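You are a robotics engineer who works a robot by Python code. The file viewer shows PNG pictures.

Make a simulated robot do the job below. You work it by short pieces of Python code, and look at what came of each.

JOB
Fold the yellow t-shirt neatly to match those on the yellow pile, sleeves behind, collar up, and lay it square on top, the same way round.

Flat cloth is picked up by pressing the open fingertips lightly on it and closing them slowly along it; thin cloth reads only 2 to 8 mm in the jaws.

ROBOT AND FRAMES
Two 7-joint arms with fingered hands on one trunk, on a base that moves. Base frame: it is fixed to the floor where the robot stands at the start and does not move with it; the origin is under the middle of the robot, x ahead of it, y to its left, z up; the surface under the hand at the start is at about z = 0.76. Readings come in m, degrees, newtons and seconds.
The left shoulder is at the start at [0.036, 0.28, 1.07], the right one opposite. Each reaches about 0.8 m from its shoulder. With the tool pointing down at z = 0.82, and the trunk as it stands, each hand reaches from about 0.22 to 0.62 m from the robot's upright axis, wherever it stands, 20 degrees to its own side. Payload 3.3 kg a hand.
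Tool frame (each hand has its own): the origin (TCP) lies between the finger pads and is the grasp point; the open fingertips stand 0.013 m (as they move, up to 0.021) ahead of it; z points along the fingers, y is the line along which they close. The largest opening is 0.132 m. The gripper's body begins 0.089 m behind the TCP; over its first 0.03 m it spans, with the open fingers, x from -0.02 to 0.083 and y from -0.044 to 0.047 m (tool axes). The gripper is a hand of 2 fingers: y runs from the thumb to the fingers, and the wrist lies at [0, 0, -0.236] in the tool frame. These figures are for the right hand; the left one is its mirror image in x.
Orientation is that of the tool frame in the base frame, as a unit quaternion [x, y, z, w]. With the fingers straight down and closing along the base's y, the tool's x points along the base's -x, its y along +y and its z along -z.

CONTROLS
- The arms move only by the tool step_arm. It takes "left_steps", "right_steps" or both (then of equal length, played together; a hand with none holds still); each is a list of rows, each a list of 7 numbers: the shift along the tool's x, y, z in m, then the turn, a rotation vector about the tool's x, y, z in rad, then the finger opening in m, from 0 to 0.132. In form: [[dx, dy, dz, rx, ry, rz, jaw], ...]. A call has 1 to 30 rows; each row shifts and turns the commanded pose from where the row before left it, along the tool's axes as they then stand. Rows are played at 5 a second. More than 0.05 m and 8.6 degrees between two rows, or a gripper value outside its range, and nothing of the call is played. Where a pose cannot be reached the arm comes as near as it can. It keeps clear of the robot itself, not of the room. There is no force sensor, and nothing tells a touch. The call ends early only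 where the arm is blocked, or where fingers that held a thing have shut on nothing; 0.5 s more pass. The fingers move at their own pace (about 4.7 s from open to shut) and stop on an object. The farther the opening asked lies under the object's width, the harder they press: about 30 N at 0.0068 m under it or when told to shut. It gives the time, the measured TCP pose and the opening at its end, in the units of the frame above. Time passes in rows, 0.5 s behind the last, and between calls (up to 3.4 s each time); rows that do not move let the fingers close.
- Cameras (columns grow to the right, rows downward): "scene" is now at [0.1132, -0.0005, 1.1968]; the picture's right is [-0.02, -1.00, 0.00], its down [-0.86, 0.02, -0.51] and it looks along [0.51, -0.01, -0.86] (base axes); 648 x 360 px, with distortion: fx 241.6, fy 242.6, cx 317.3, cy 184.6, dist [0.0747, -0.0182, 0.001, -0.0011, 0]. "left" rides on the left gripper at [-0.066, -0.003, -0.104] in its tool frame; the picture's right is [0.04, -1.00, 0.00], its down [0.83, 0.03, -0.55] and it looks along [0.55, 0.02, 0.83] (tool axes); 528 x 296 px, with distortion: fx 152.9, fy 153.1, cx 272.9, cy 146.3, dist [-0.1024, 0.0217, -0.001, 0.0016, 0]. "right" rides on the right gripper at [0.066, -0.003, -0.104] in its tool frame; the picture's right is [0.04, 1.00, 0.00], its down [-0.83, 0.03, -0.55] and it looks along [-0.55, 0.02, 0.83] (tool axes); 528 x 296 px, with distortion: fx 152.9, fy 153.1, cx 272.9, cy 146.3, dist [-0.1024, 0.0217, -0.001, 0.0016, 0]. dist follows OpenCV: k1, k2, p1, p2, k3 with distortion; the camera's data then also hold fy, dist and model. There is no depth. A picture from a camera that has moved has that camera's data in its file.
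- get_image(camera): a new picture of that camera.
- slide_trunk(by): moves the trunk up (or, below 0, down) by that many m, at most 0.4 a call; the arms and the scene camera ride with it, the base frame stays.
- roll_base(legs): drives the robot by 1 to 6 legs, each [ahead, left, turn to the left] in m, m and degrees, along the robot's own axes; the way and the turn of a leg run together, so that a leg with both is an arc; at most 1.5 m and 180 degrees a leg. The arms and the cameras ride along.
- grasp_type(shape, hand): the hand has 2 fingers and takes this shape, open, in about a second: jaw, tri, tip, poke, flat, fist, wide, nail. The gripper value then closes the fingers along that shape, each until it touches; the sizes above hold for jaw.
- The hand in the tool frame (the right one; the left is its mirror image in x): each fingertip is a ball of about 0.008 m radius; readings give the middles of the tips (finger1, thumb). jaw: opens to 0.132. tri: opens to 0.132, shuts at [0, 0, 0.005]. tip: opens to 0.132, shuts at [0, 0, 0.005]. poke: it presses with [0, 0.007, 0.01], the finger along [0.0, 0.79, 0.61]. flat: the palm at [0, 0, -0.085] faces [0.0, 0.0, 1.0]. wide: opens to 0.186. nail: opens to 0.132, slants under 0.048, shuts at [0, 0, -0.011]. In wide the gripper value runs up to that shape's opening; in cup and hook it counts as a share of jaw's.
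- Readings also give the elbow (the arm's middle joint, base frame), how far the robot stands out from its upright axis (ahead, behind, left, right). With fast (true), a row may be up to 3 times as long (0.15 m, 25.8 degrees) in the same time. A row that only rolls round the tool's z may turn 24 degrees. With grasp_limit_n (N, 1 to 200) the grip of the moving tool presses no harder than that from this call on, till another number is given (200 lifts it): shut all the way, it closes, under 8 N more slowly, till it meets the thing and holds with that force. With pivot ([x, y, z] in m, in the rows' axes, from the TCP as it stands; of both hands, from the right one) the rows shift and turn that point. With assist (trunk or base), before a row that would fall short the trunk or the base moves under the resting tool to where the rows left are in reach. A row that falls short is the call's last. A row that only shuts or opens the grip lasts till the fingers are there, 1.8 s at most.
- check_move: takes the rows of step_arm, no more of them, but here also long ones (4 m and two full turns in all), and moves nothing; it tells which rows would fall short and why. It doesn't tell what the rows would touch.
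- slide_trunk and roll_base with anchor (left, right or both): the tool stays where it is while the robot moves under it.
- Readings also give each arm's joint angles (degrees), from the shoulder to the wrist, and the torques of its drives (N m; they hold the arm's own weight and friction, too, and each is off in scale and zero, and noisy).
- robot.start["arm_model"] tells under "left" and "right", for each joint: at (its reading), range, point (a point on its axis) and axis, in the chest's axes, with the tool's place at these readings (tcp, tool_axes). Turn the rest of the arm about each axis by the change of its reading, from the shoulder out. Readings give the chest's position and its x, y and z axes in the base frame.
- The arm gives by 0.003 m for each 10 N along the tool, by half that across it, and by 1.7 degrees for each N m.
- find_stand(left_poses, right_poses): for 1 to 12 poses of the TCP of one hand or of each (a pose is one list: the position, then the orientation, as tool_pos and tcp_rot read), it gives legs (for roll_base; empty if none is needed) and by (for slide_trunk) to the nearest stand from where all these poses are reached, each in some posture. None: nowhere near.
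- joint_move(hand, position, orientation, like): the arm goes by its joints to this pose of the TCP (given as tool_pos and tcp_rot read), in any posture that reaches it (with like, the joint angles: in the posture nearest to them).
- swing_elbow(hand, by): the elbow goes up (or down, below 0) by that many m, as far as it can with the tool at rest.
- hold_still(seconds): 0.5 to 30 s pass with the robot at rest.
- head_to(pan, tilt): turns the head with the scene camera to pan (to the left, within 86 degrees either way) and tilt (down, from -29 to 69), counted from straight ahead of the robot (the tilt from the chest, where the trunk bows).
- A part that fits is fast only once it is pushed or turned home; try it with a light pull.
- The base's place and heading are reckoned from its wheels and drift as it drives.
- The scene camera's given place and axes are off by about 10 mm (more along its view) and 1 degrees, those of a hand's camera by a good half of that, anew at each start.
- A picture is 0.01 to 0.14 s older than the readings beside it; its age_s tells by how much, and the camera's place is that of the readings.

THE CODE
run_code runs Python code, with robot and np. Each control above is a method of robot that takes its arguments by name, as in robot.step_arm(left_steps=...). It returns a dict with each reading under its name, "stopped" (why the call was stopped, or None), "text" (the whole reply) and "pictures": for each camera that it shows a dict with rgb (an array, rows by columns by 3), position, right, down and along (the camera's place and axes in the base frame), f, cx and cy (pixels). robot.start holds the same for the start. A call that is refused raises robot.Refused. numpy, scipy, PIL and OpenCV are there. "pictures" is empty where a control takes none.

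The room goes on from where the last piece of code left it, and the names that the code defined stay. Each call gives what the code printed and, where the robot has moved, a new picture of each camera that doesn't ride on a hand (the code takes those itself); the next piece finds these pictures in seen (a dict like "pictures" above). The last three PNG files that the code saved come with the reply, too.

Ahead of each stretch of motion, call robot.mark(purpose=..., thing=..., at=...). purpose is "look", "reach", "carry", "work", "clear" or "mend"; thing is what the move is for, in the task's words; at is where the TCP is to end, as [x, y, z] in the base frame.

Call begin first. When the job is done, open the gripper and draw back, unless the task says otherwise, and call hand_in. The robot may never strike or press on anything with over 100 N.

Request:
begin()

```text
The code runs in /workdir/runs/start0.
clock: 0.0
left_tool_pos: [0.3483, 0.2159, 1.0483]
left_tcp_rot: [0.0, 1.0, 0.0, -0.001]
left_grip_width: 0.132
left_shape: jaw
left_fingertips: [[-0.0008, 0.0736, 0.0054], [0.0001, -0.0743, 0.005]]
left_joint angles: [160.2, 18.5, -123.7, 98.7, -76.8, 59.0, -112.2]
left_joint torques: [8.14, -0.55, 2.2, -4.23, -0.11, 0.0, 0.11]
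left_elbow: [0.166, 0.35, 1.322]
right_tool_pos: [0.399, -0.0909, 1.0864]
right_tcp_rot: [0.0, 1.0, -0.001, -0.001]
right_grip_width: 0.132
right_shape: jaw
right_fingertips: [[0.0007, 0.0738, 0.005], [0.0004, -0.0744, 0.0062]]
right_joint angles: [157.1, -18.1, -145.4, 58.2, -73.1, 88.0, 55.4]
right_joint torques: [10.67, 5.85, -0.44, -4.43, -0.09, -0.16, -0.07]
right_elbow: [0.181, -0.174, 1.301]
trunk travel left (down, up): [-0.352, 0.409]
robot x, y, heading: [-0.0002, -0.0023, -0.2]
stands out: [0.45, 0.28, 0.42, 0.34]
chest position: [0.0195, 0.001, 1.0704]
chest axes: [[0.9969, -0.0001, -0.0786], [0.0, 1.0, -0.0009], [0.0786, 0.0009, 0.9969]]
head pan, tilt: [-1.2, 59.0]
at 0 s; pictures: scene
```

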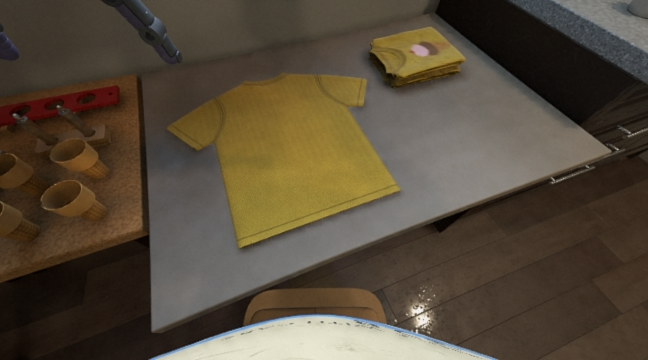

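```python
import numpy as np, cv2, json
from PIL import Image
print(robot.start.keys())
print(robot.start['text'])
print({k:v for k,v in robot.start['pictures']['scene'].items() if k!='rgb'})
print(robot.start['arm_model'])
for c in ['scene','left','right']:
    r=robot.get_image(camera=c)
    p=r['pictures'][c]
    print(c,{k:v for k,v in p.items() if k!='rgb'})
    im=Image.fromarray(p['rgb']); im=im.resize((im.width*3,im.height*3),Image.LANCZOS); im.save(f'{c}.png')
```

```text
dict_keys(['stopped', 'text', 'clock', 'left_tool_pos', 'left_tcp_rot', 'left_grip_width', 'left_shape', 'left_fingertips', 'left_joint angles', 'left_joint torques', 'left_elbow', 'right_tool_pos', 'right_tcp_rot', 'right_grip_width', 'right_shape', 'right_fingertips', 'right_joint angles', 'right_joint torques', 'right_elbow', 'trunk travel left (down, up)', 'robot x, y, heading', 'stands out', 'chest position', 'chest axes', 'head pan, tilt', 'pictures', 'arm_model'])
clock: 0.0
left_tool_pos: [0.3483, 0.2159, 1.0483]
left_tcp_rot: [0.0, 1.0, 0.0, -0.001]
left_grip_width: 0.132
left_shape: jaw
left_fingertips: [[-0.0008, 0.0736, 0.0054], [0.0001, -0.0743, 0.005]]
left_joint angles: [160.2, 18.5, -123.7, 98.7, -76.8, 59.0, -112.2]
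left_joint torques: [8.14, -0.55, 2.2, -4.23, -0.11, 0.0, 0.11]
left_elbow: [0.166, 0.35, 1.322]
right_tool_pos: [0.399, -0.0909, 1.0864]
right_tcp_rot: [0.0, 1.0, -0.001, -0.001]
right_grip_width: 0.132
right_shape: jaw
right_fingertips: [[0.0007, 0.0738, 0.005], [0.0004, -0.0744, 0.0062]]
right_joint angles: [157.1, -18.1, -145.4, 58.2, -73.1, 88.0, 55.4]
right_joint torques: [10.67, 5.85, -0.44, -4.43, -0.09, -0.16, -0.07]
right_elbow: [0.181, -0.174, 1.301]
trunk travel left (down, up): [-0.352, 0.409]
robot x, y, heading: [-0.0002, -0.0023, -0.2]
stands out: [0.45, 0.28, 0.42, 0.34]
chest position: [0.0195, 0.001, 1.0704]
chest axes: [[0.9969, -0.0001, -0.0786], [0.0, 1.0, -0.0009], [0.0786, 0.0009, 0.9969]]
head pan, tilt: [-1.2, 59.0]
{'position': array([ 1.1320e-01, -5.0000e-04,  1.1968e+00]), 'right': array([-0.0212, -0.9998,  0.001 ]), 'down': array([-0.8592,  0.0177, -0.5114]), 'along': array([ 0.5112, -0.0117, -0.8594]), 'f': 241.6, 'cx': 317.3, 'cy': 184.6, 'fy': 242.6, 'dist': array([ 0.0747, -0.0182,  0.001 , -0.0011,  0.    ]), 'model': 'radial', 'age_s': 0.025}
{'left': {'at': [160.2, 18.5, -123.73, 98.74, -76.79, 58.96, -112.17], 'range': [[-66.0, 170.0], [-23.0, 147.0], [-147.0, 147.0], [2.0, 144.0], [-84.0, 84.0], [-115.0, 115.0], [-172.0, 172.0]], 'point': [[0.0162, 0.2132, 0.0009], [0.0162, 0.2792, 0.001], [0.044, 0.3069, 0.0791], [0.1262, 0.3491, 0.263], [0.2478, 0.1906, 0.2734], [0.3067, 0.2136, 0.2416], [0.3111, 0.2137, 0.1868]], 'axis': [[0.0001, -1.0, -0.0009], [-0.9421, -0.0004, 0.3354], [-0.3181, -0.3164, -0.8937], [0.7244, 0.527, -0.4444], [-0.4073, -0.1929, -0.8927], [-0.376, 0.9262, -0.0286], [-0.0802, -0.0018, 0.9968]], 'slides': [False, False, False, False, False, False, False], 'tcp': [0.3257, 0.214, 0.006], 'tool_axes': [[-0.9968, 0.0004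, -0.0802], [0.0003, 1.0, 0.0018], [0.0802, 0.0018, -0.9968]]}, 'right': {'at': [157.08, -18.15, -145.42, 58.24, -73.12, 87.99, 55.38], 'range': [[-66.0, 170.0], [-23.0, 147.0], [-147.0, 147.0], [2.0, 144.0], [-84.0, 84.0], [-115.0, 115.0], [-172.0, 172.0]], 'point': [[0.0162, -0.2151, 0.0005], [0.0162, -0.2812, 0.0005], [0.0483, -0.2541, 0.0771], [0.1427, -0.1754, 0.2422], [0.2959, -0.0527, 0.2809], [0.3541, -0.0929, 0.2832], [0.3585, -0.0929, 0.2283]], 'axis': [[0.0001, -1.0, -0.0009], [0.9224, 0.0004, -0.3863], [0.3671, 0.3107, 0.8768], [-0.6226, 0.7824, -0.0166], [-0.0517, -0.02, 0.9985], [0.5663, 0.8229, 0.0458], [0.0806, 0.0001, -0.9967]], 'slides': [False, False, False, False, False, False, False], 'tcp': [0.3731, -0.0929, 0.0476], 'tool_axes': [[-0.9967, 0.0001, -0.0806], [0.0001, 1.0, 0.0001], [0.0806, 0.0001, -0.9967]]}}
scene {'position': array([ 1.1320e-01, -5.0000e-04,  1.1968e+00]), 'right': array([-0.0212, -0.9998,  0.001 ]), 'down': array([-0.8592,  0.0177, -0.5114]), 'along': array([ 0.5112, -0.0117, -0.8594]), 'f': 241.6, 'cx': 317.3, 'cy': 184.6, 'fy': 242.6, 'dist': array([ 0.0747, -0.0182,  0.001 , -0.0011,  0.    ]), 'model': 'radial', 'age_s': 0.025}
left {'position': array([0.4143, 0.2119, 1.1523]), 'right': array([-4.250e-02, -9.991e-01, -1.000e-04]), 'down': array([-0.8313,  0.0353,  0.5546]), 'along': array([-0.5541,  0.0236, -0.8321]), 'f': 152.9, 'cx': 272.9, 'cy': 146.3, 'fy': 153.1, 'dist': array([-0.1024,  0.0217, -0.001 ,  0.0016,  0.    ]), 'model': 'radial', 'age_s': 0.026}
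right {'position': array([ 0.3336, -0.0933,  1.1909]), 'right': array([-0.0396,  0.9992, -0.0014]), 'down': array([0.8335, 0.0339, 0.5515]), 'along': array([ 0.5511,  0.0206, -0.8342]), 'f': 152.9, 'cx': 272.9, 'cy': 146.3, 'fy': 153.1, 'dist': array([-0.1024,  0.0217, -0.001 ,  0.0016,  0.    ]), 'model': 'radial', 'age_s': 0.021}
at 0 s; pictures: scene.png, left.png, right.png
```

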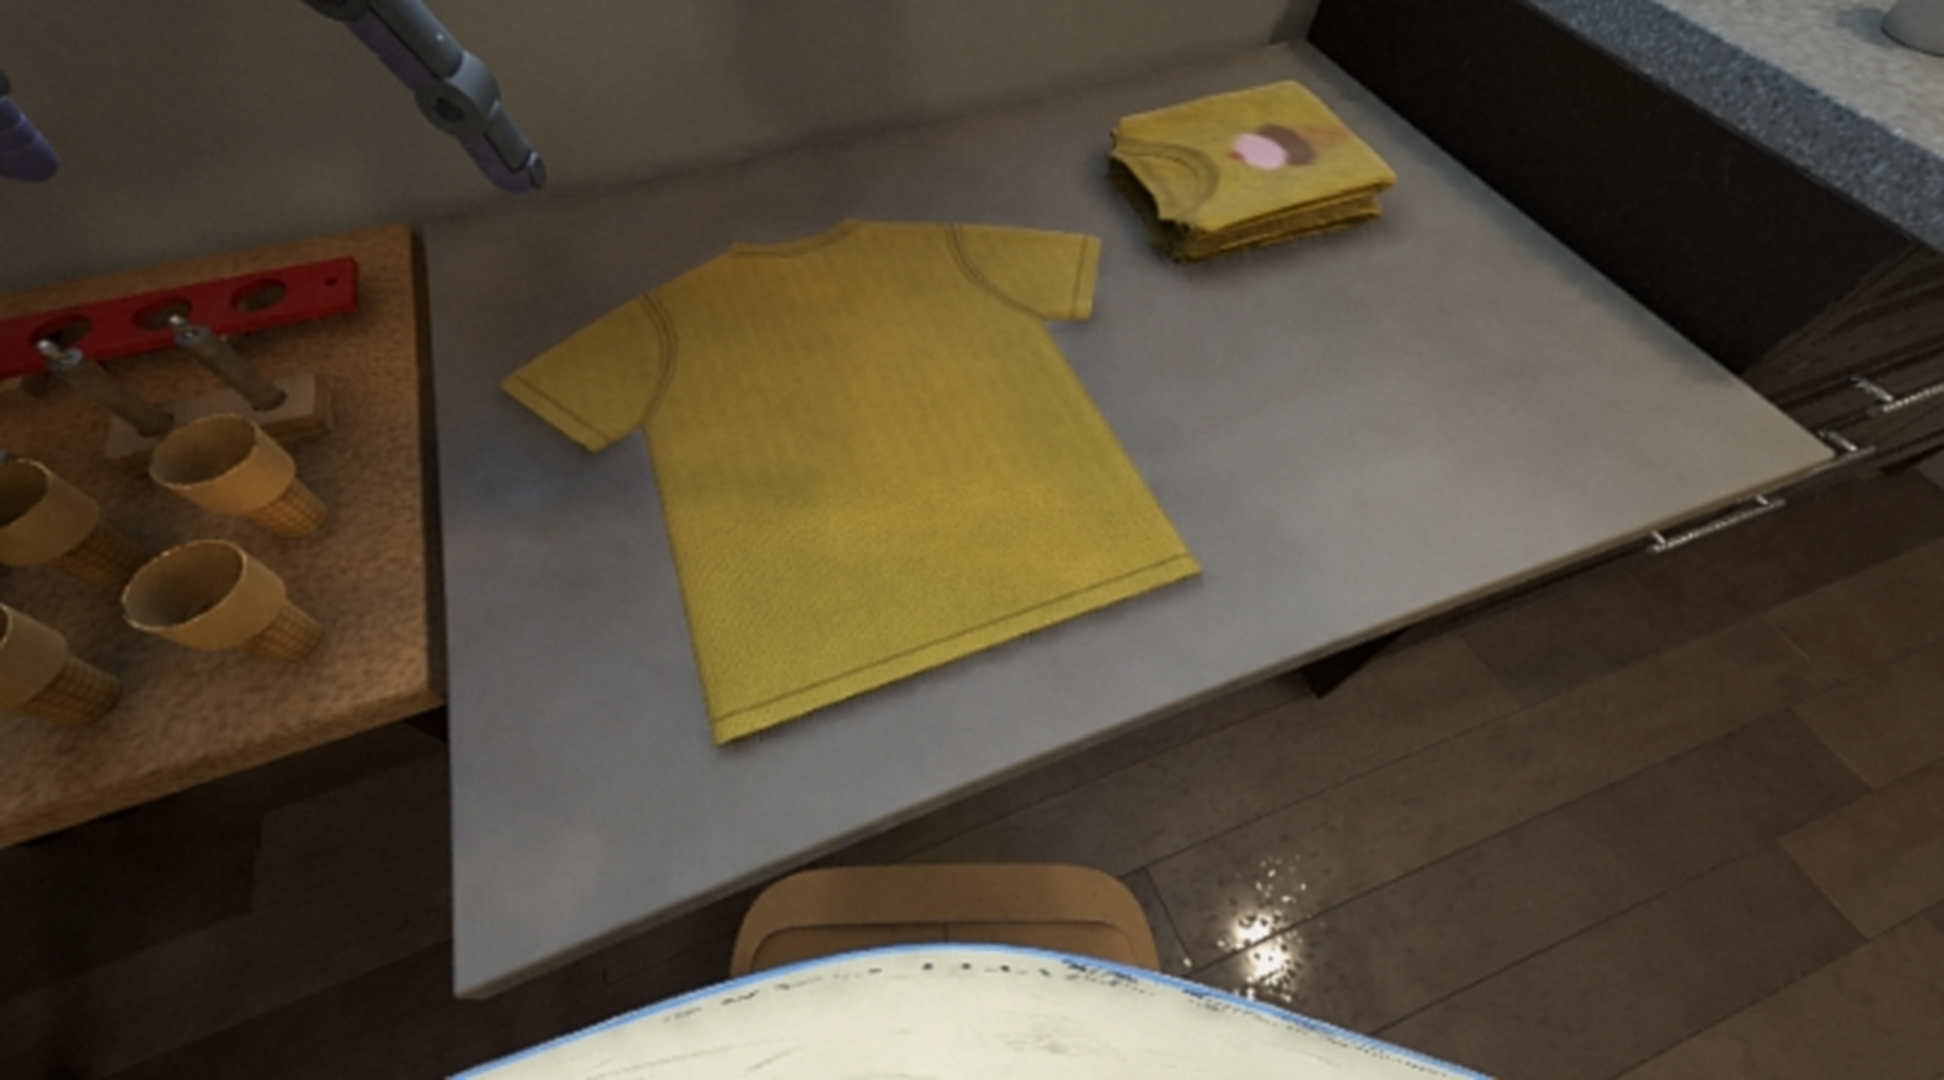

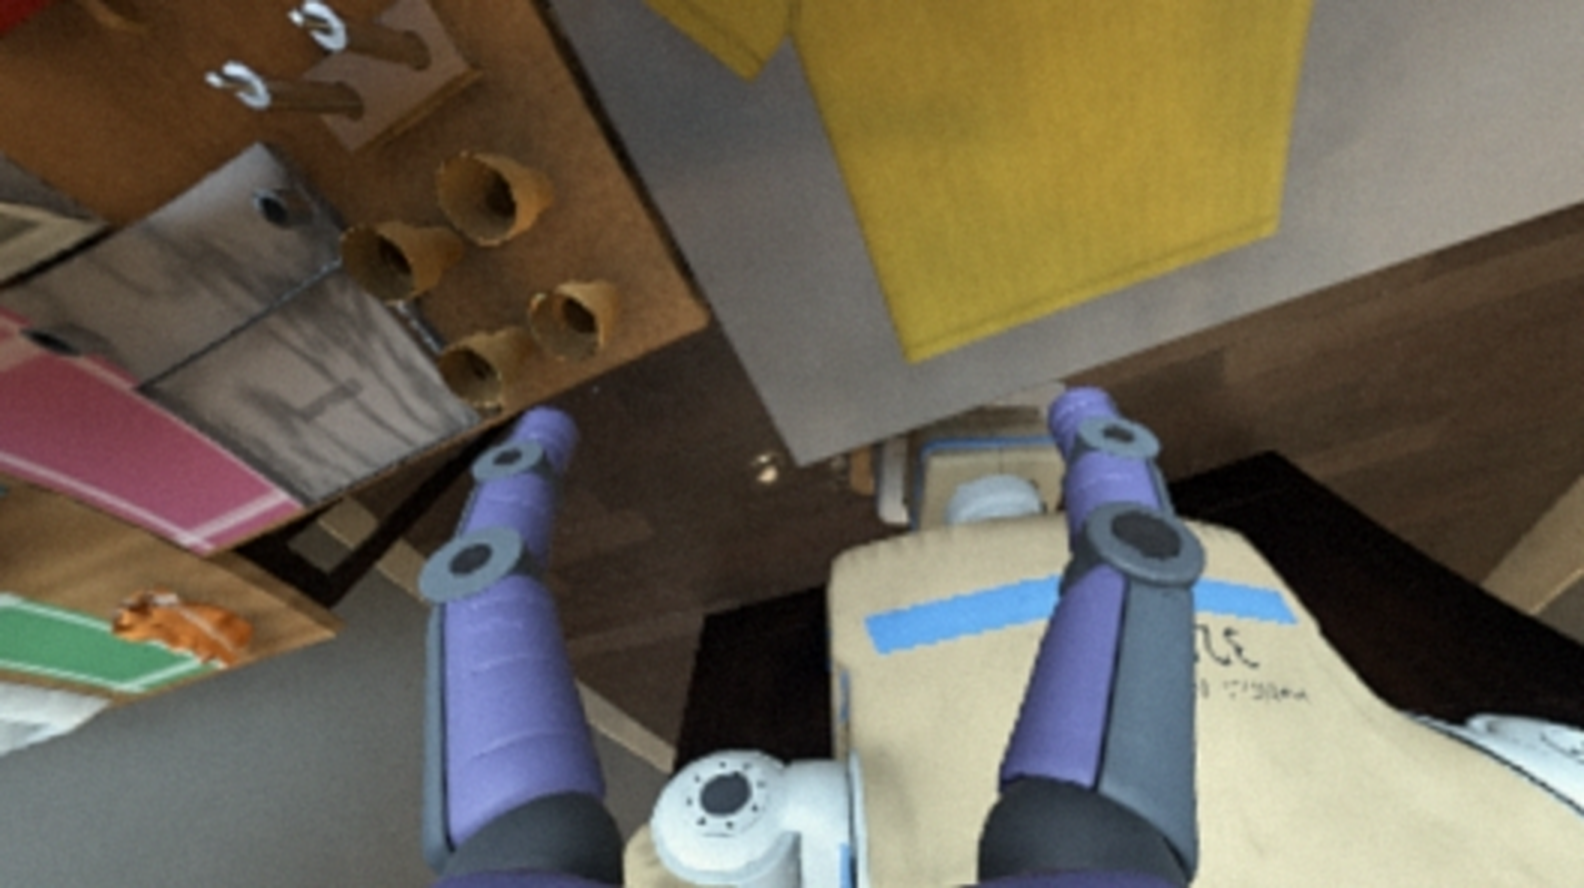

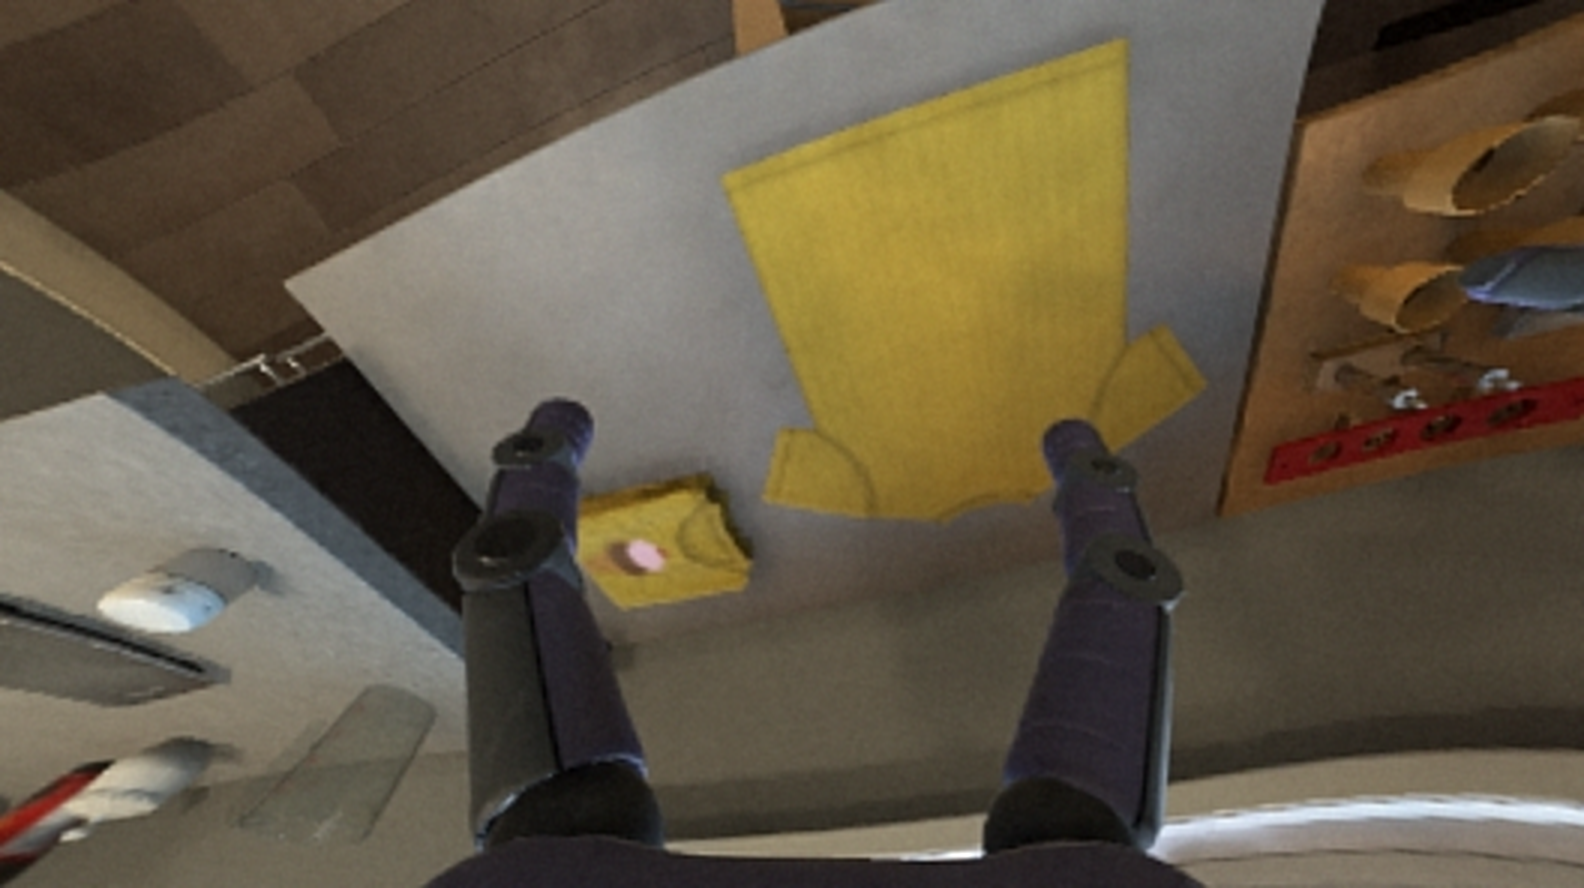

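```python
from scipy.spatial.transform import Rotation as Rot
from PIL import ImageDraw
def Kof(p): return np.array([[p['f'],0,p['cx']],[0,p['fy'],p['cy']],[0,0,1.]])
def Rof(p): return np.array([p['right'],p['down'],p['along']])
def proj(p,X):
    X=np.asarray(X,float).reshape(-1,3)
    c=(X-p['position'])@Rof(p).T
    x=c[:,0]/c[:,2]; y=c[:,1]/c[:,2]
    k1,k2,p1,p2,k3=p['dist']; r2=x*x+y*y
    f=1+k1*r2+k2*r2**2+k3*r2**3
    xd=x*f+2*p1*x*y+p2*(r2+2*x*x); yd=y*f+p1*(r2+2*y*y)+2*p2*x*y
    uv=np.stack([p['f']*xd+p['cx'],p['fy']*yd+p['cy']],1)
    uv[(c[:,2]<=0.005)|(r2>6.5 if k1<0 else r2>3.2)]=-1e4
    return uv
def ray(p,uv):
    uv=np.asarray(uv,float).reshape(-1,1,2)
    n=cv2.undistortPointsIter(uv,Kof(p),np.asarray(p['dist'],float),None,None,(3,100,1e-9)).reshape(-1,2)
    d=np.c_[n,np.ones(len(n))]@Rof(p)
    return d/np.linalg.norm(d,axis=1)[:,None]
def back(p,uv,z):
    d=ray(p,uv); t=(z-p['position'][2])/d[:,2]
    return p['position']+d*t[:,None]
def tri(obs):
    A=np.zeros((3,3));b=np.zeros(3)
    for p,uv in obs:
        d=ray(p,uv)[0];M=np.eye(3)-np.outer(d,d);A+=M;b+=M@p['position']
    X=np.linalg.solve(A,b)
    res=[np.linalg.norm(np.cross(X-p['position'],ray(p,uv)[0])) for p,uv in obs]
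    return X,res
def top(p,z,xr=(0.05,1.0),yr=(-0.85,0.5),res=0.001,grid=0.1,name=None):
    xs=np.arange(xr[1],xr[0],-res); ys=np.arange(yr[1],yr[0],-res)
    X,Y=np.meshgrid(xs,ys,indexing='ij')
    uv=proj(p,np.stack([X.ravel(),Y.ravel(),np.full(X.size,z)],1)).reshape(*X.shape,2).astype(np.float32)
    im=cv2.remap(p['rgb'],uv[...,0],uv[...,1],cv2.INTER_CUBIC)
    im=Image.fromarray(im)
    if grid:
        d=ImageDraw.Draw(im,'RGBA')
        for x in np.arange(np.ceil(xr[0]/grid)*grid,xr[1],grid):
            r=(xr[1]-x)/res; d.line([(0,r),(im.width,r)],fill=(0,255,255,70)); d.text((2,r),f'{x:.2f}',fill=(255,255,255))
        for y in np.arange(np.ceil(yr[0]/grid)*grid,yr[1],grid):
            c=(yr[1]-y)/res; d.line([(c,0),(c,im.height)],fill=(0,255,255,70)); d.text((c,2),f'{y:.2f}',fill=(255,255,255))
    if name: im.save(name)
    return im
def pic(c): return robot.get_image(camera=c)['pictures'][c]
def avgpic(c,n=6):
    ps=[pic(c) for _ in range(n)]
    p=dict(ps[-1]); p['rgb']=np.mean([q['rgb'].astype(float) for q in ps],0).round().astype(np.uint8); return p
def crop(p,box,s,name,gam=1.0):
    a=(255*(p['rgb']/255.)**gam).astype(np.uint8)
    im=Image.fromarray(a).crop(box); im=im.resize((im.width*s,im.height*s),Image.BICUBIC); im.save(name); return im
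S0=avgpic('scene');L0=avgpic('left');R0=avgpic('right')
top(S0,0.76,name='a.png'); top(R0,0.76,name='b.png'); crop(S0,(350,10,490,100),10,'c.png',0.7)
```

```text
at 0 s; pictures: a.png, b.png, c.png
```

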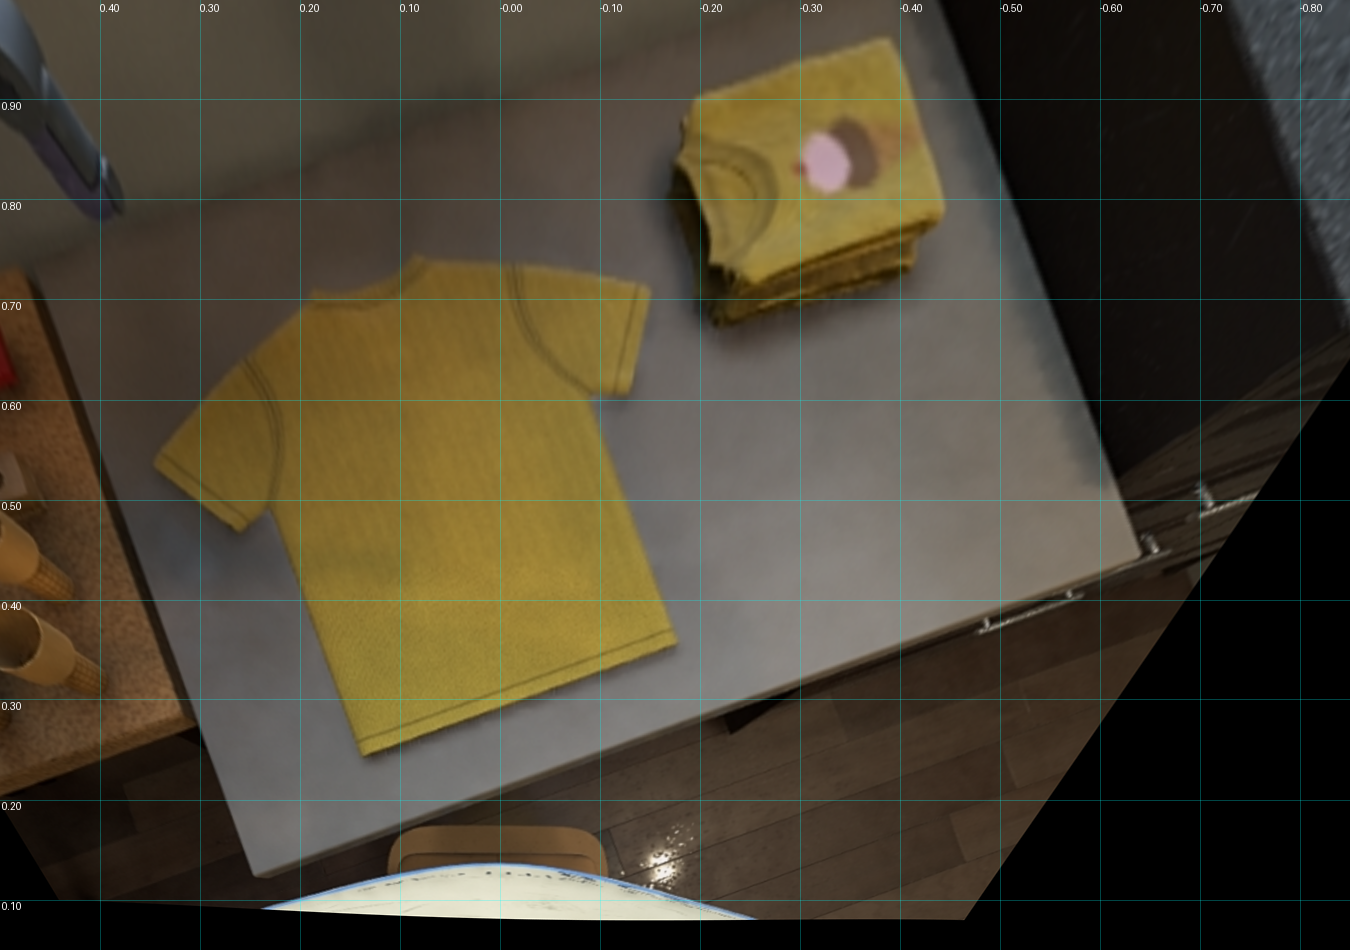

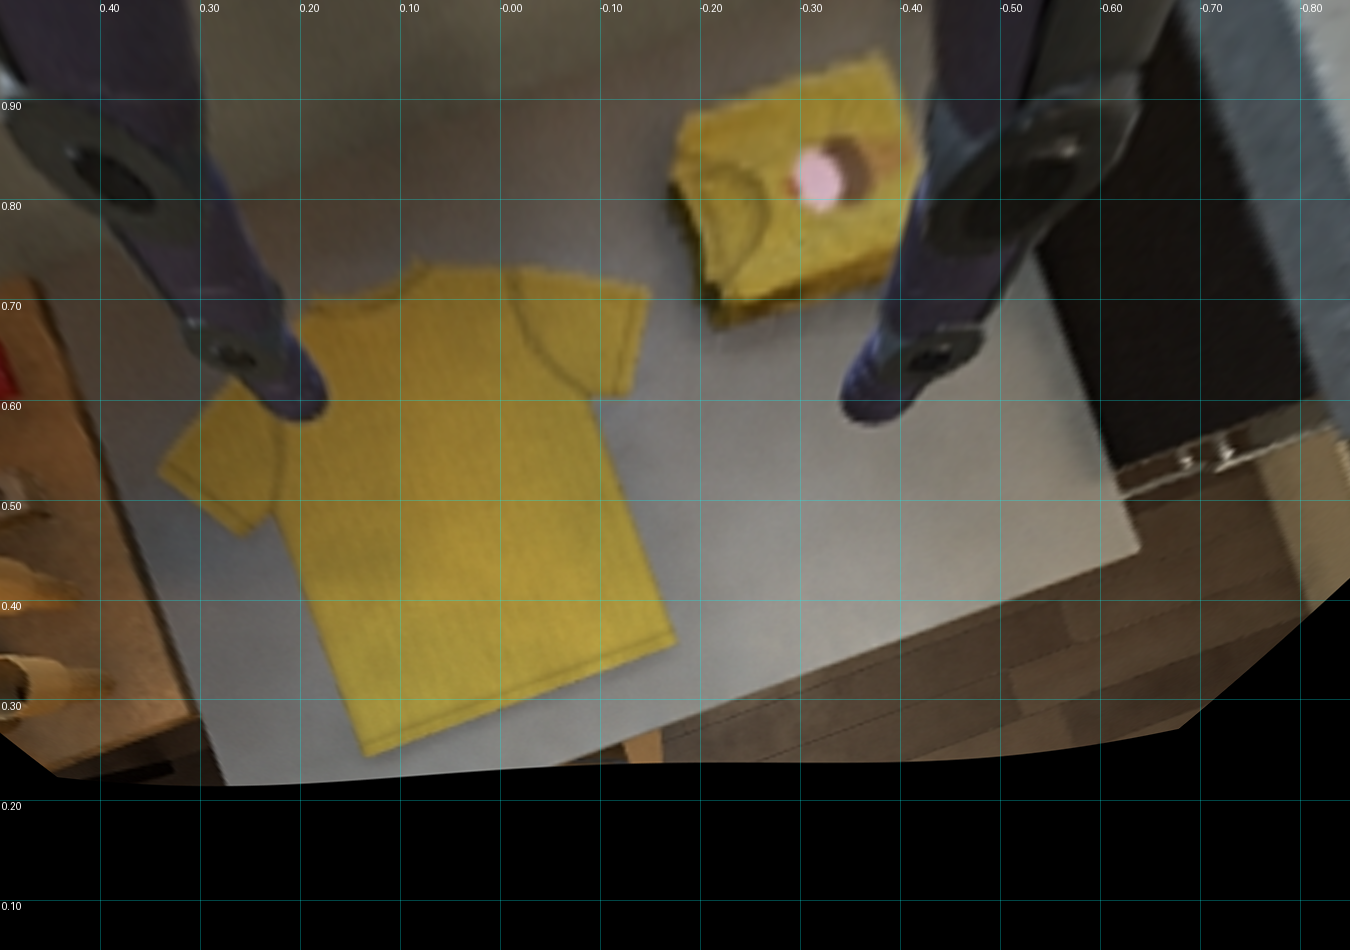

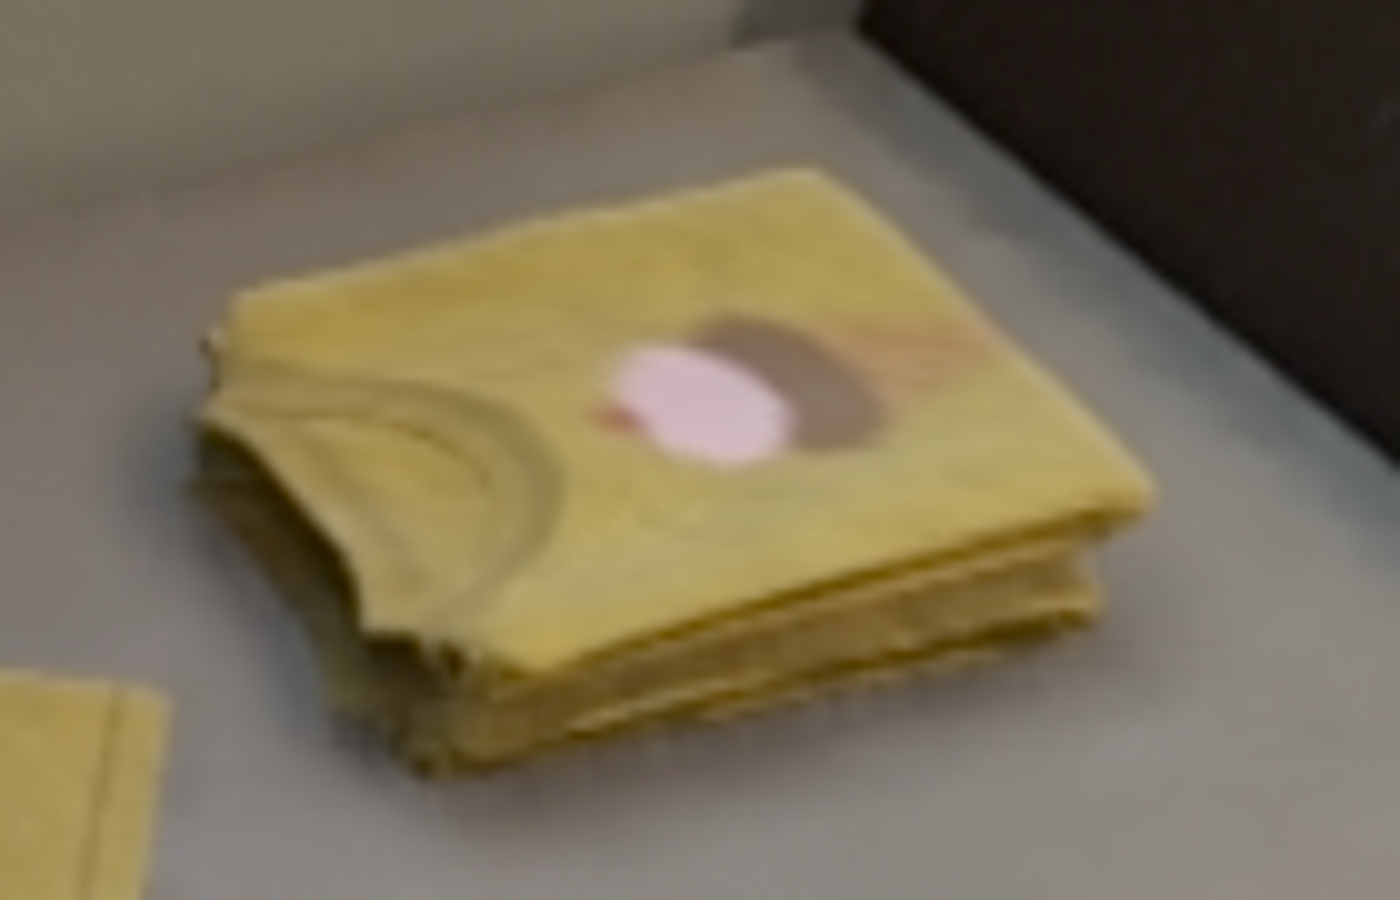

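```python
def ycorn(p):
    a=p['rgb'].astype(float); 
    return (a[...,0]+a[...,1])/2-a[...,2]
def cropg(p,box,s,name,gam=0.8,step=10):
    a=(255*(p['rgb']/255.)**gam).astype(np.uint8)
    im=Image.fromarray(a).crop(box); im=im.resize((im.width*s,im.height*s),Image.BICUBIC)
    d=ImageDraw.Draw(im,'RGBA')
    for x in range(int(np.ceil(box[0]/step)*step),box[2],step):
        c=(x-box[0]+0.5)*s; d.line([(c,0),(c,im.height)],fill=(0,255,255,45)); d.text((c,2),str(x),fill=(255,255,255))
    for y in range(int(np.ceil(box[1]/step)*step),box[3],step):
        c=(y-box[1]+0.5)*s; d.line([(0,c),(im.width,c)],fill=(0,255,255,45)); d.text((2,c),str(y),fill=(255,255,255))
    im.save(name)
cropg(R0,(180,145,270,215),14,'a.png'); cropg(S0,(360,15,475,95),12,'b.png'); cropg(S0,(155,60,415,260),6,'c.png')
def px3(*a): return (np.array(a,float)+0.5)/3-0.5
for nm,o in {'hemL':[(S0,px3(717,746)),(L0,px3(910,363)),(R0,px3(1127,38))],
 'hemR':[(S0,px3(1203,572)),(L0,px3(1277,232)),(R0,px3(722,178))],
 'slvLin':[(S0,px3(592,452)),(L0,px3(751,81)),(R0,px3(1165,323))],
 'tabL':[(S0,px3(455,993)),(L0,px3(800,466))],
 'tabR':[(S0,px3(1836,455)),(R0,px3(285,283))],
 'pink':[(S0,px3(1260,151)),(R0,px3(644,555))]}.items():
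    X,res=tri(o); print(nm,X.round(4),np.round(res,4))
```

```text
hemL [0.2412 0.1356 0.7651] [0.0006 0.0036 0.0035]
hemR [ 0.3537 -0.1747  0.7635] [0.0016 0.0046 0.0044]
slvLin [0.4593 0.2564 0.7684] [0.0015 0.0027 0.002 ]
tabL [0.125  0.2445 0.7652] [0.0007 0.0007]
tabR [ 0.4535 -0.6576  0.7461] [0.0018 0.0018]
pink [ 0.7831 -0.3017  0.7926] [0.0005 0.0005]
at 0 s; pictures: a.png, b.png, c.png
```

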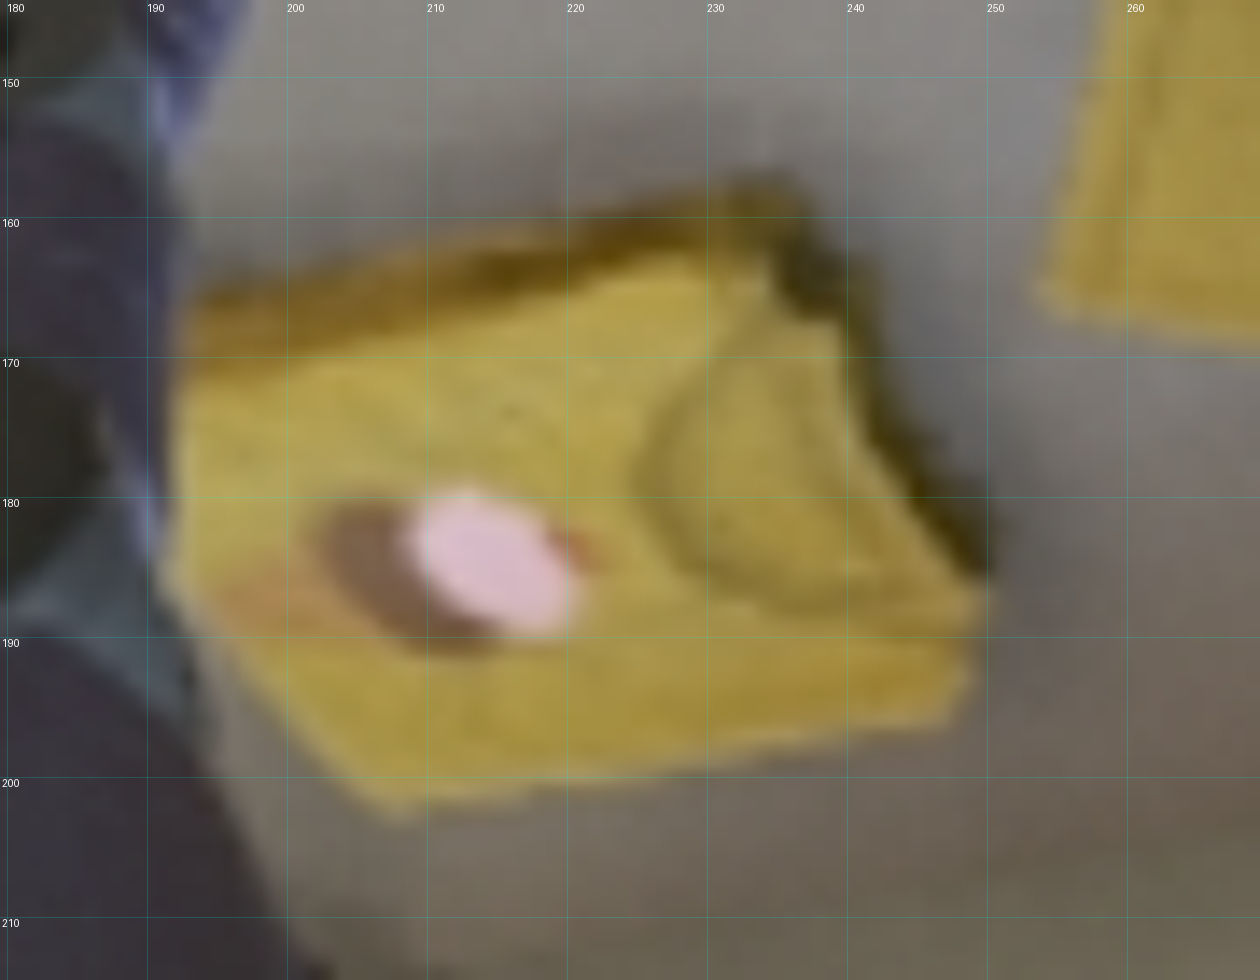

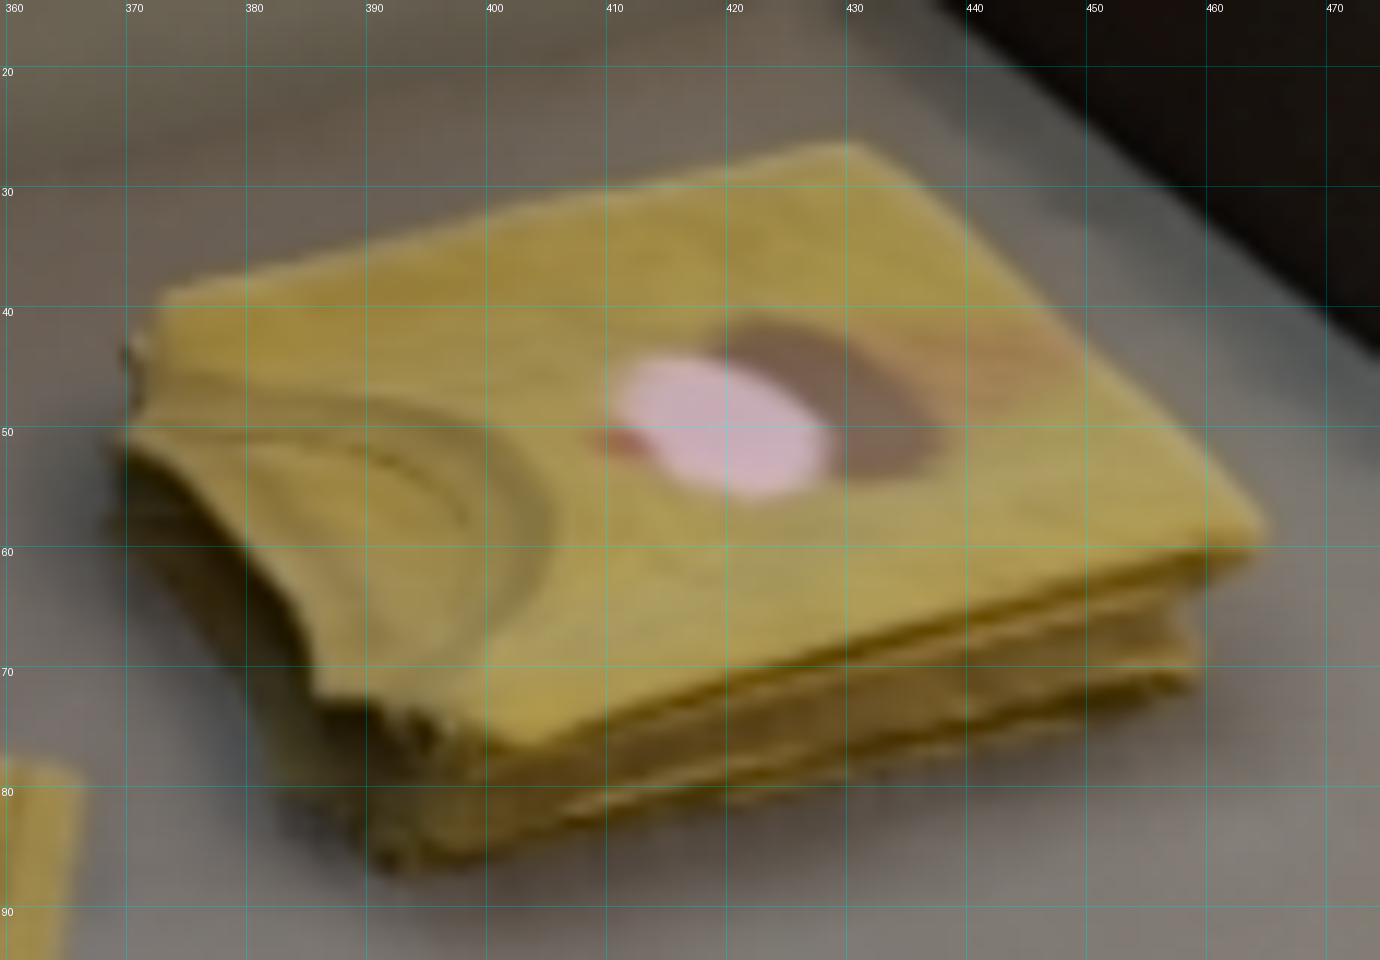

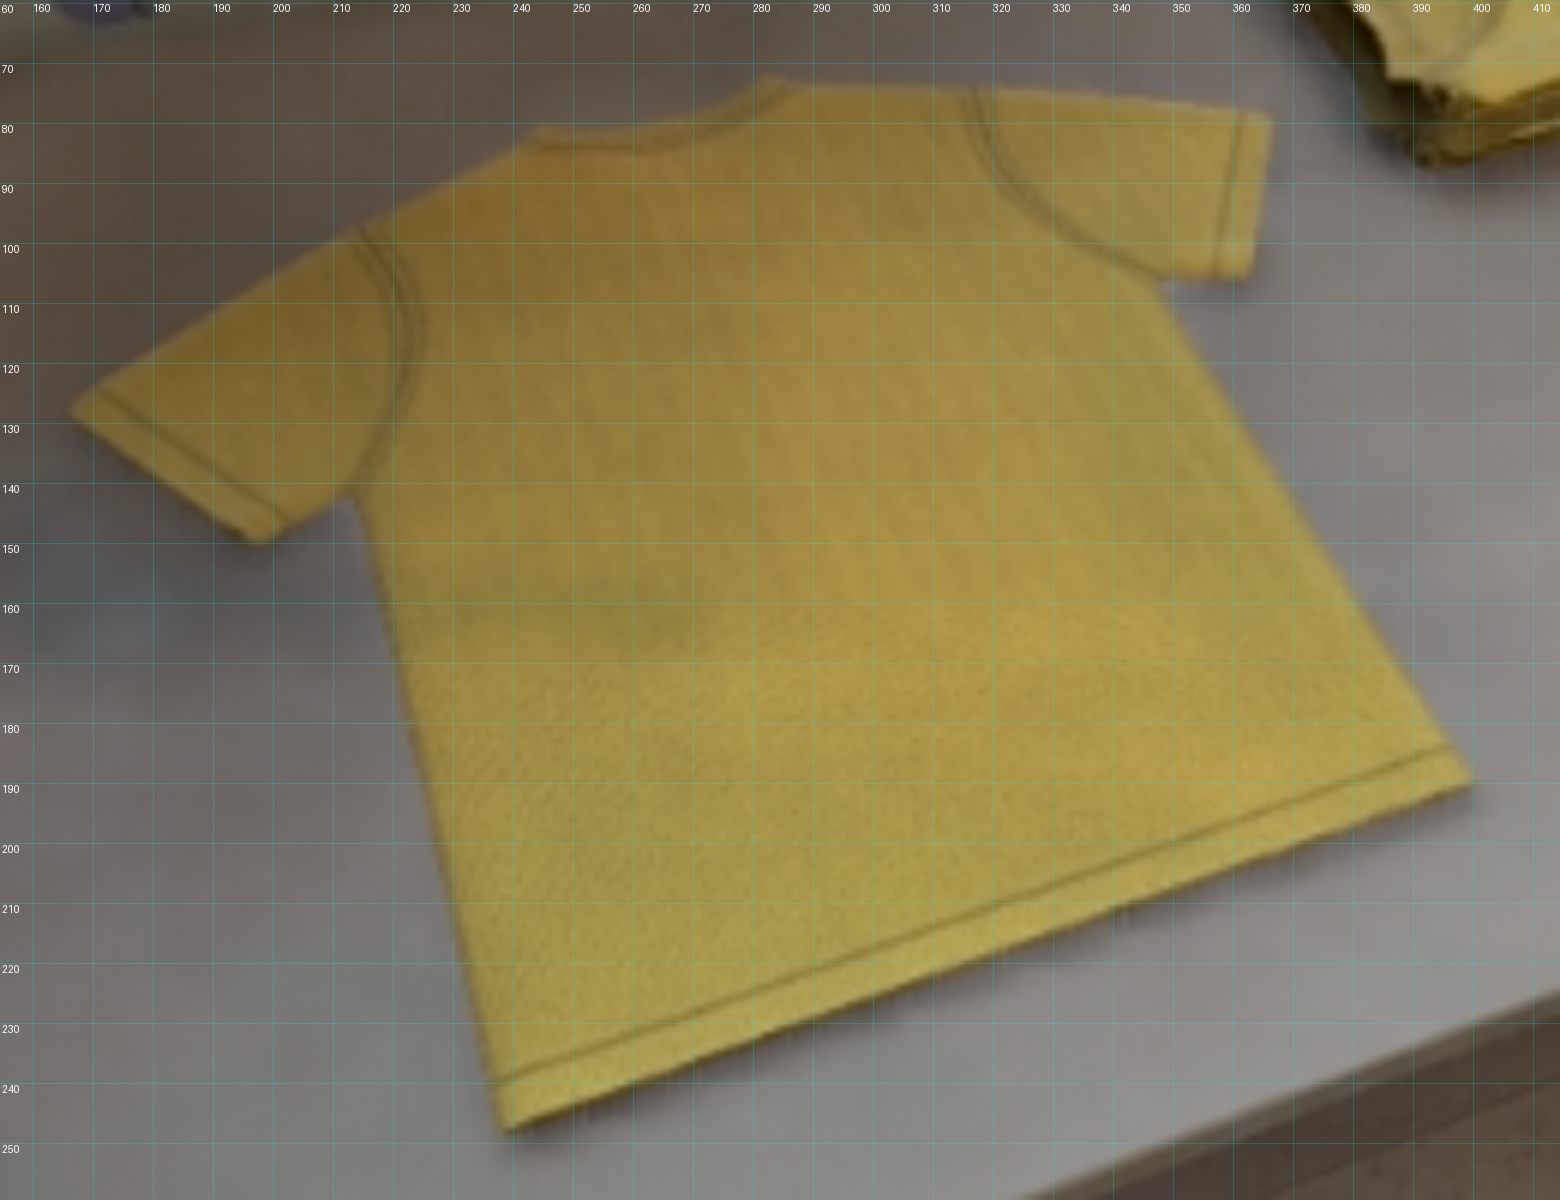

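```python
pts=dict(hemL=(238,248.5),hemR=(400,190),pitL=(213.5,141.5),slvLin=(197.5,150.5),slvLout=(166,127.5),shL=(213,98),nkL=(244.5,80.3),nkR=(281.5,72.3),shR=(316,74),slvRout=(366.5,79),slvRin=(362.8,106),pitR=(347.5,106.5))
P={k:back(S0,v,0.763)[0] for k,v in pts.items()}
ax=(P['nkL']+P['nkR']+P['slvLout']+P['slvRout'])/4-(P['hemL']+P['hemR'])/2
h=P['hemL']-P['hemR']
print(np.degrees(np.arctan2(ax[1],ax[0])),np.degrees(np.arctan2(h[1],h[0]))-90)
TH=np.radians(19.9)
def uv_(X,th=None):
    th=TH if th is None else th
    X=np.asarray(X);c,s=np.cos(th),np.sin(th); return np.array([X[...,0]*c+X[...,1]*s,-X[...,0]*s+X[...,1]*c,X[...,2]]).T
for k in P: print(k,uv_(P[k]).round(3))
for z in (0.79,0.80,0.81):
    print(z,[uv_(back(S0,q,z)[0]).round(3)[:2].tolist() for q in [(373,38.5),(431,26),(465.5,58.5),(402,77),(369.5,50.5),(385.5,72.5)]])
print('bottom',[uv_(back(S0,q,0.762)[0]).round(3)[:2].tolist() for q in [(393,87),(459,71.5),(368,58)]])
print('table',[uv_(back(S0,px3(*q),0.76)[0]).round(3)[:2].tolist() for q in [(455,993),(1836,455),(1295,42),(425,228)]])
for nm,o in {'farfold':[(S0,(431,26)),(R0,(207,203))],'farsh':[(S0,(373,38.5)),(R0,(247.3,196.3))],'nk1':[(S0,(385.5,72.5)),(R0,(239.5,167.3))],'nk2':[(S0,(369.5,50.5)),(R0,(250,187))],'pink':[(S0,(419.6,50)),(R0,(214.7,184.7))],
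 'slvRout':[(S0,(366.5,79)),(R0,(253.3,166.5))]}.items():
    X,res=tri(o); print(nm,uv_(X).round(4),np.round(res,4))
import inspect
print([m for m in dir(robot) if not m.startswith('_')])
for z in (0.77,):
  for x in (0.55,0.6,0.65,0.7,0.75,0.8):
    r=robot.find_stand(left_poses=[[x,0.15,z,0,1,0,0]])
    print(x,r['text'])
```

```text
19.975510130574108 19.817791253300243
hemL [0.275 0.047 0.763]
hemR [ 0.274 -0.286  0.763]
pitL [0.54  0.048 0.763]
slvLin [0.526 0.085 0.763]
slvLout [0.62  0.143 0.763]
shL [0.686 0.025 0.763]
nkL [ 0.728 -0.066  0.763]
nkR [ 0.726 -0.171  0.763]
shR [ 0.685 -0.259  0.763]
slvRout [ 0.614 -0.382  0.763]
slvRin [ 0.523 -0.325  0.763]
pitR [ 0.535 -0.288  0.763]
0.79 [[0.738, -0.459], [0.728, -0.649], [0.556, -0.643], [0.555, -0.448], [0.689, -0.423], [0.587, -0.418]]
0.8 [[0.722, -0.449], [0.713, -0.634], [0.545, -0.628], [0.544, -0.438], [0.675, -0.414], [0.575, -0.409]]
0.81 [[0.707, -0.439], [0.697, -0.619], [0.534, -0.613], [0.533, -0.428], [0.661, -0.404], [0.563, -0.4]]
bottom [[0.559, -0.433], [0.546, -0.632], [0.698, -0.429]]
table [[0.202, 0.189], [0.199, -0.753], [0.837, -0.738], [0.84, 0.188]]
farfold [ 0.7296 -0.6488  0.7896] [0.0017 0.0017]
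farsh [ 0.7282 -0.4523  0.7964] [0.0005 0.0005]
nk1 [ 0.5822 -0.4169  0.7928] [0.002 0.002]
nk2 [ 0.6867 -0.4225  0.7912] [0.0008 0.0008]
pink [ 0.6334 -0.5489  0.7931] [0.0001 0.0001]
slvRout [ 0.6182 -0.3851  0.7589] [0.0005 0.0005]
['Refused', 'start']
0.55 legs: [[0.075, -0.075, 0.0]]
by: 0.0
0.6 legs: [[0.0, 0.0, -30.0]]
by: 0.0
0.65 legs: [[0.15, -0.15, 0.0]]
by: -0.1
0.7 legs: [[0.075, 0.0, 0.0], [0.0, 0.0, -30.0]]
by: -0.1
0.75 legs: [[0.15, -0.15, 0.0], [0.0, 0.0, -30.0]]
by: -0.1
0.8 legs: [[0.075, 0.0, 0.0], [0.0, 0.0, -60.0]]
by: -0.1
at 0 s; pictures: scene
```

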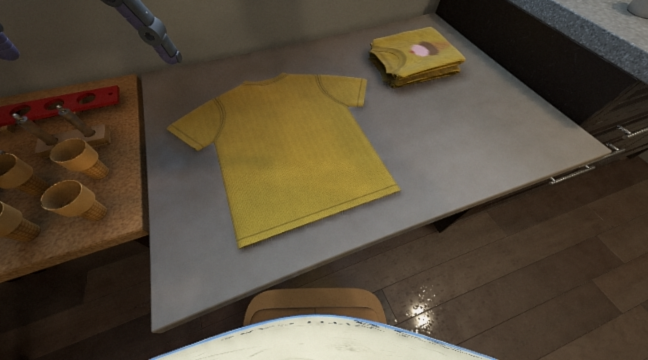

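```python
cropg(L0,(260,110,460,296),6,'a.png',0.7)
def hity(p,uv,y=0.0):
    d=ray(p,uv)[0]; t=(y-p['position'][1])/d[1]; return p['position']+d*t
for q in [(995,480),(1000,520),(1000,445),(1020,400),(1000,575),(1090,590),(1150,700),(1200,850)]:
    print(q,hity(L0,px3(*q)).round(3))
for z in (0.2,0.3,0.4,0.5,0.6,0.7):
    print(z,back(S0,[px3(945,865),px3(735,965),px3(1158,965),px3(945,925),px3(945,945)],z).round(3).tolist())
AM=robot.start['arm_model']
def rotm(a,t): return Rot.from_rotvec(np.array(a)/np.linalg.norm(a)*t).as_matrix()
def fk(side,q,full=False):
    m=AM[side]; R=np.eye(3); t=np.zeros(3); ax=[];pt=[]
    for i in range(7):
        a=np.array(m['axis'][i]);p=np.array(m['point'][i])
        ax.append(R@a);pt.append(R@p+t)
        Ri=rotm(a,np.radians(q[i]-m['at'][i]))
        t=R@(p-Ri@p)+t; R=R@Ri
    pos=R@np.array(m['tcp'])+t; Rt=R@np.array(m['tool_axes']).T
    return (pos,Rt,np.array(ax),np.array(pt)) if full else (pos,Rt)
for s in ('left','right'):
    p,R,ax,pt=fk(s,[0]*7,True); print(s,p.round(3),R.round(2),ax.round(2),pt.round(3),sep='\n')
```

```text
(995, 480) [0.036 0.    0.692]
(1000, 520) [0.002 0.    0.732]
(1000, 445) [0.086 0.    0.685]
(1020, 400) [0.164 0.    0.712]
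(1000, 575) [-0.059  0.     0.769]
(1090, 590) [0.098 0.    0.917]
(1150, 700) [0.097 0.    1.011]
(1200, 850) [0.066 0.    1.086]
0.2 [[0.253, 0.005, 0.2], [0.154, 0.253, 0.2], [0.143, -0.244, 0.2], [0.187, 0.006, 0.2], [0.166, 0.007, 0.2]]
0.3 [[0.239, 0.005, 0.3], [0.15, 0.228, 0.3], [0.14, -0.219, 0.3], [0.18, 0.006, 0.3], [0.161, 0.006, 0.3]]
0.4 [[0.225, 0.004, 0.4], [0.146, 0.202, 0.4], [0.137, -0.195, 0.4], [0.172, 0.005, 0.4], [0.156, 0.005, 0.4]]
0.5 [[0.211, 0.004, 0.5], [0.142, 0.177, 0.5], [0.134, -0.171, 0.5], [0.165, 0.004, 0.5], [0.15, 0.004, 0.5]]
0.6 [[0.197, 0.003, 0.6], [0.138, 0.151, 0.6], [0.131, -0.146, 0.6], [0.157, 0.004, 0.6], [0.145, 0.004, 0.6]]
0.7 [[0.183, 0.002, 0.7], [0.133, 0.126, 0.7], [0.128, -0.122, 0.7], [0.15, 0.003, 0.7], [0.14, 0.003, 0.7]]
left
[ 0.019  0.28  -0.796]
[[-0.  1.  0.]
 [ 1.  0.  0.]
 [ 0.  0. -1.]]
[[ 0. -1. -0.]
 [ 1.  0.  0.]
 [-0. -0.  1.]
 [ 0. -1. -0.]
 [ 1.  0.  0.]
 [ 0. -1. -0.]
 [-0. -0.  1.]]
[[ 0.016  0.213  0.001]
 [ 0.016  0.279  0.001]
 [ 0.017  0.279 -0.086]
 [ 0.046  0.279 -0.29 ]
 [ 0.018  0.28  -0.488]
 [ 0.018  0.28  -0.559]
 [ 0.018  0.28  -0.614]]
right
[ 0.019 -0.281 -0.796]
[[-0.  1.  0.]
 [ 1.  0.  0.]
 [ 0.  0. -1.]]
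[[ 0. -1. -0.]
 [-1. -0. -0.]
 [ 0.  0. -1.]
 [ 0. -1. -0.]
 [-1. -0. -0.]
 [ 0. -1. -0.]
 [ 0.  0. -1.]]
[[ 0.016 -0.215  0.   ]
 [ 0.016 -0.281  0.   ]
 [ 0.017 -0.281 -0.087]
 [ 0.046 -0.281 -0.291]
 [ 0.018 -0.281 -0.489]
 [ 0.018 -0.281 -0.56 ]
 [ 0.018 -0.281 -0.615]]
at 0 s; pictures: a.png
```

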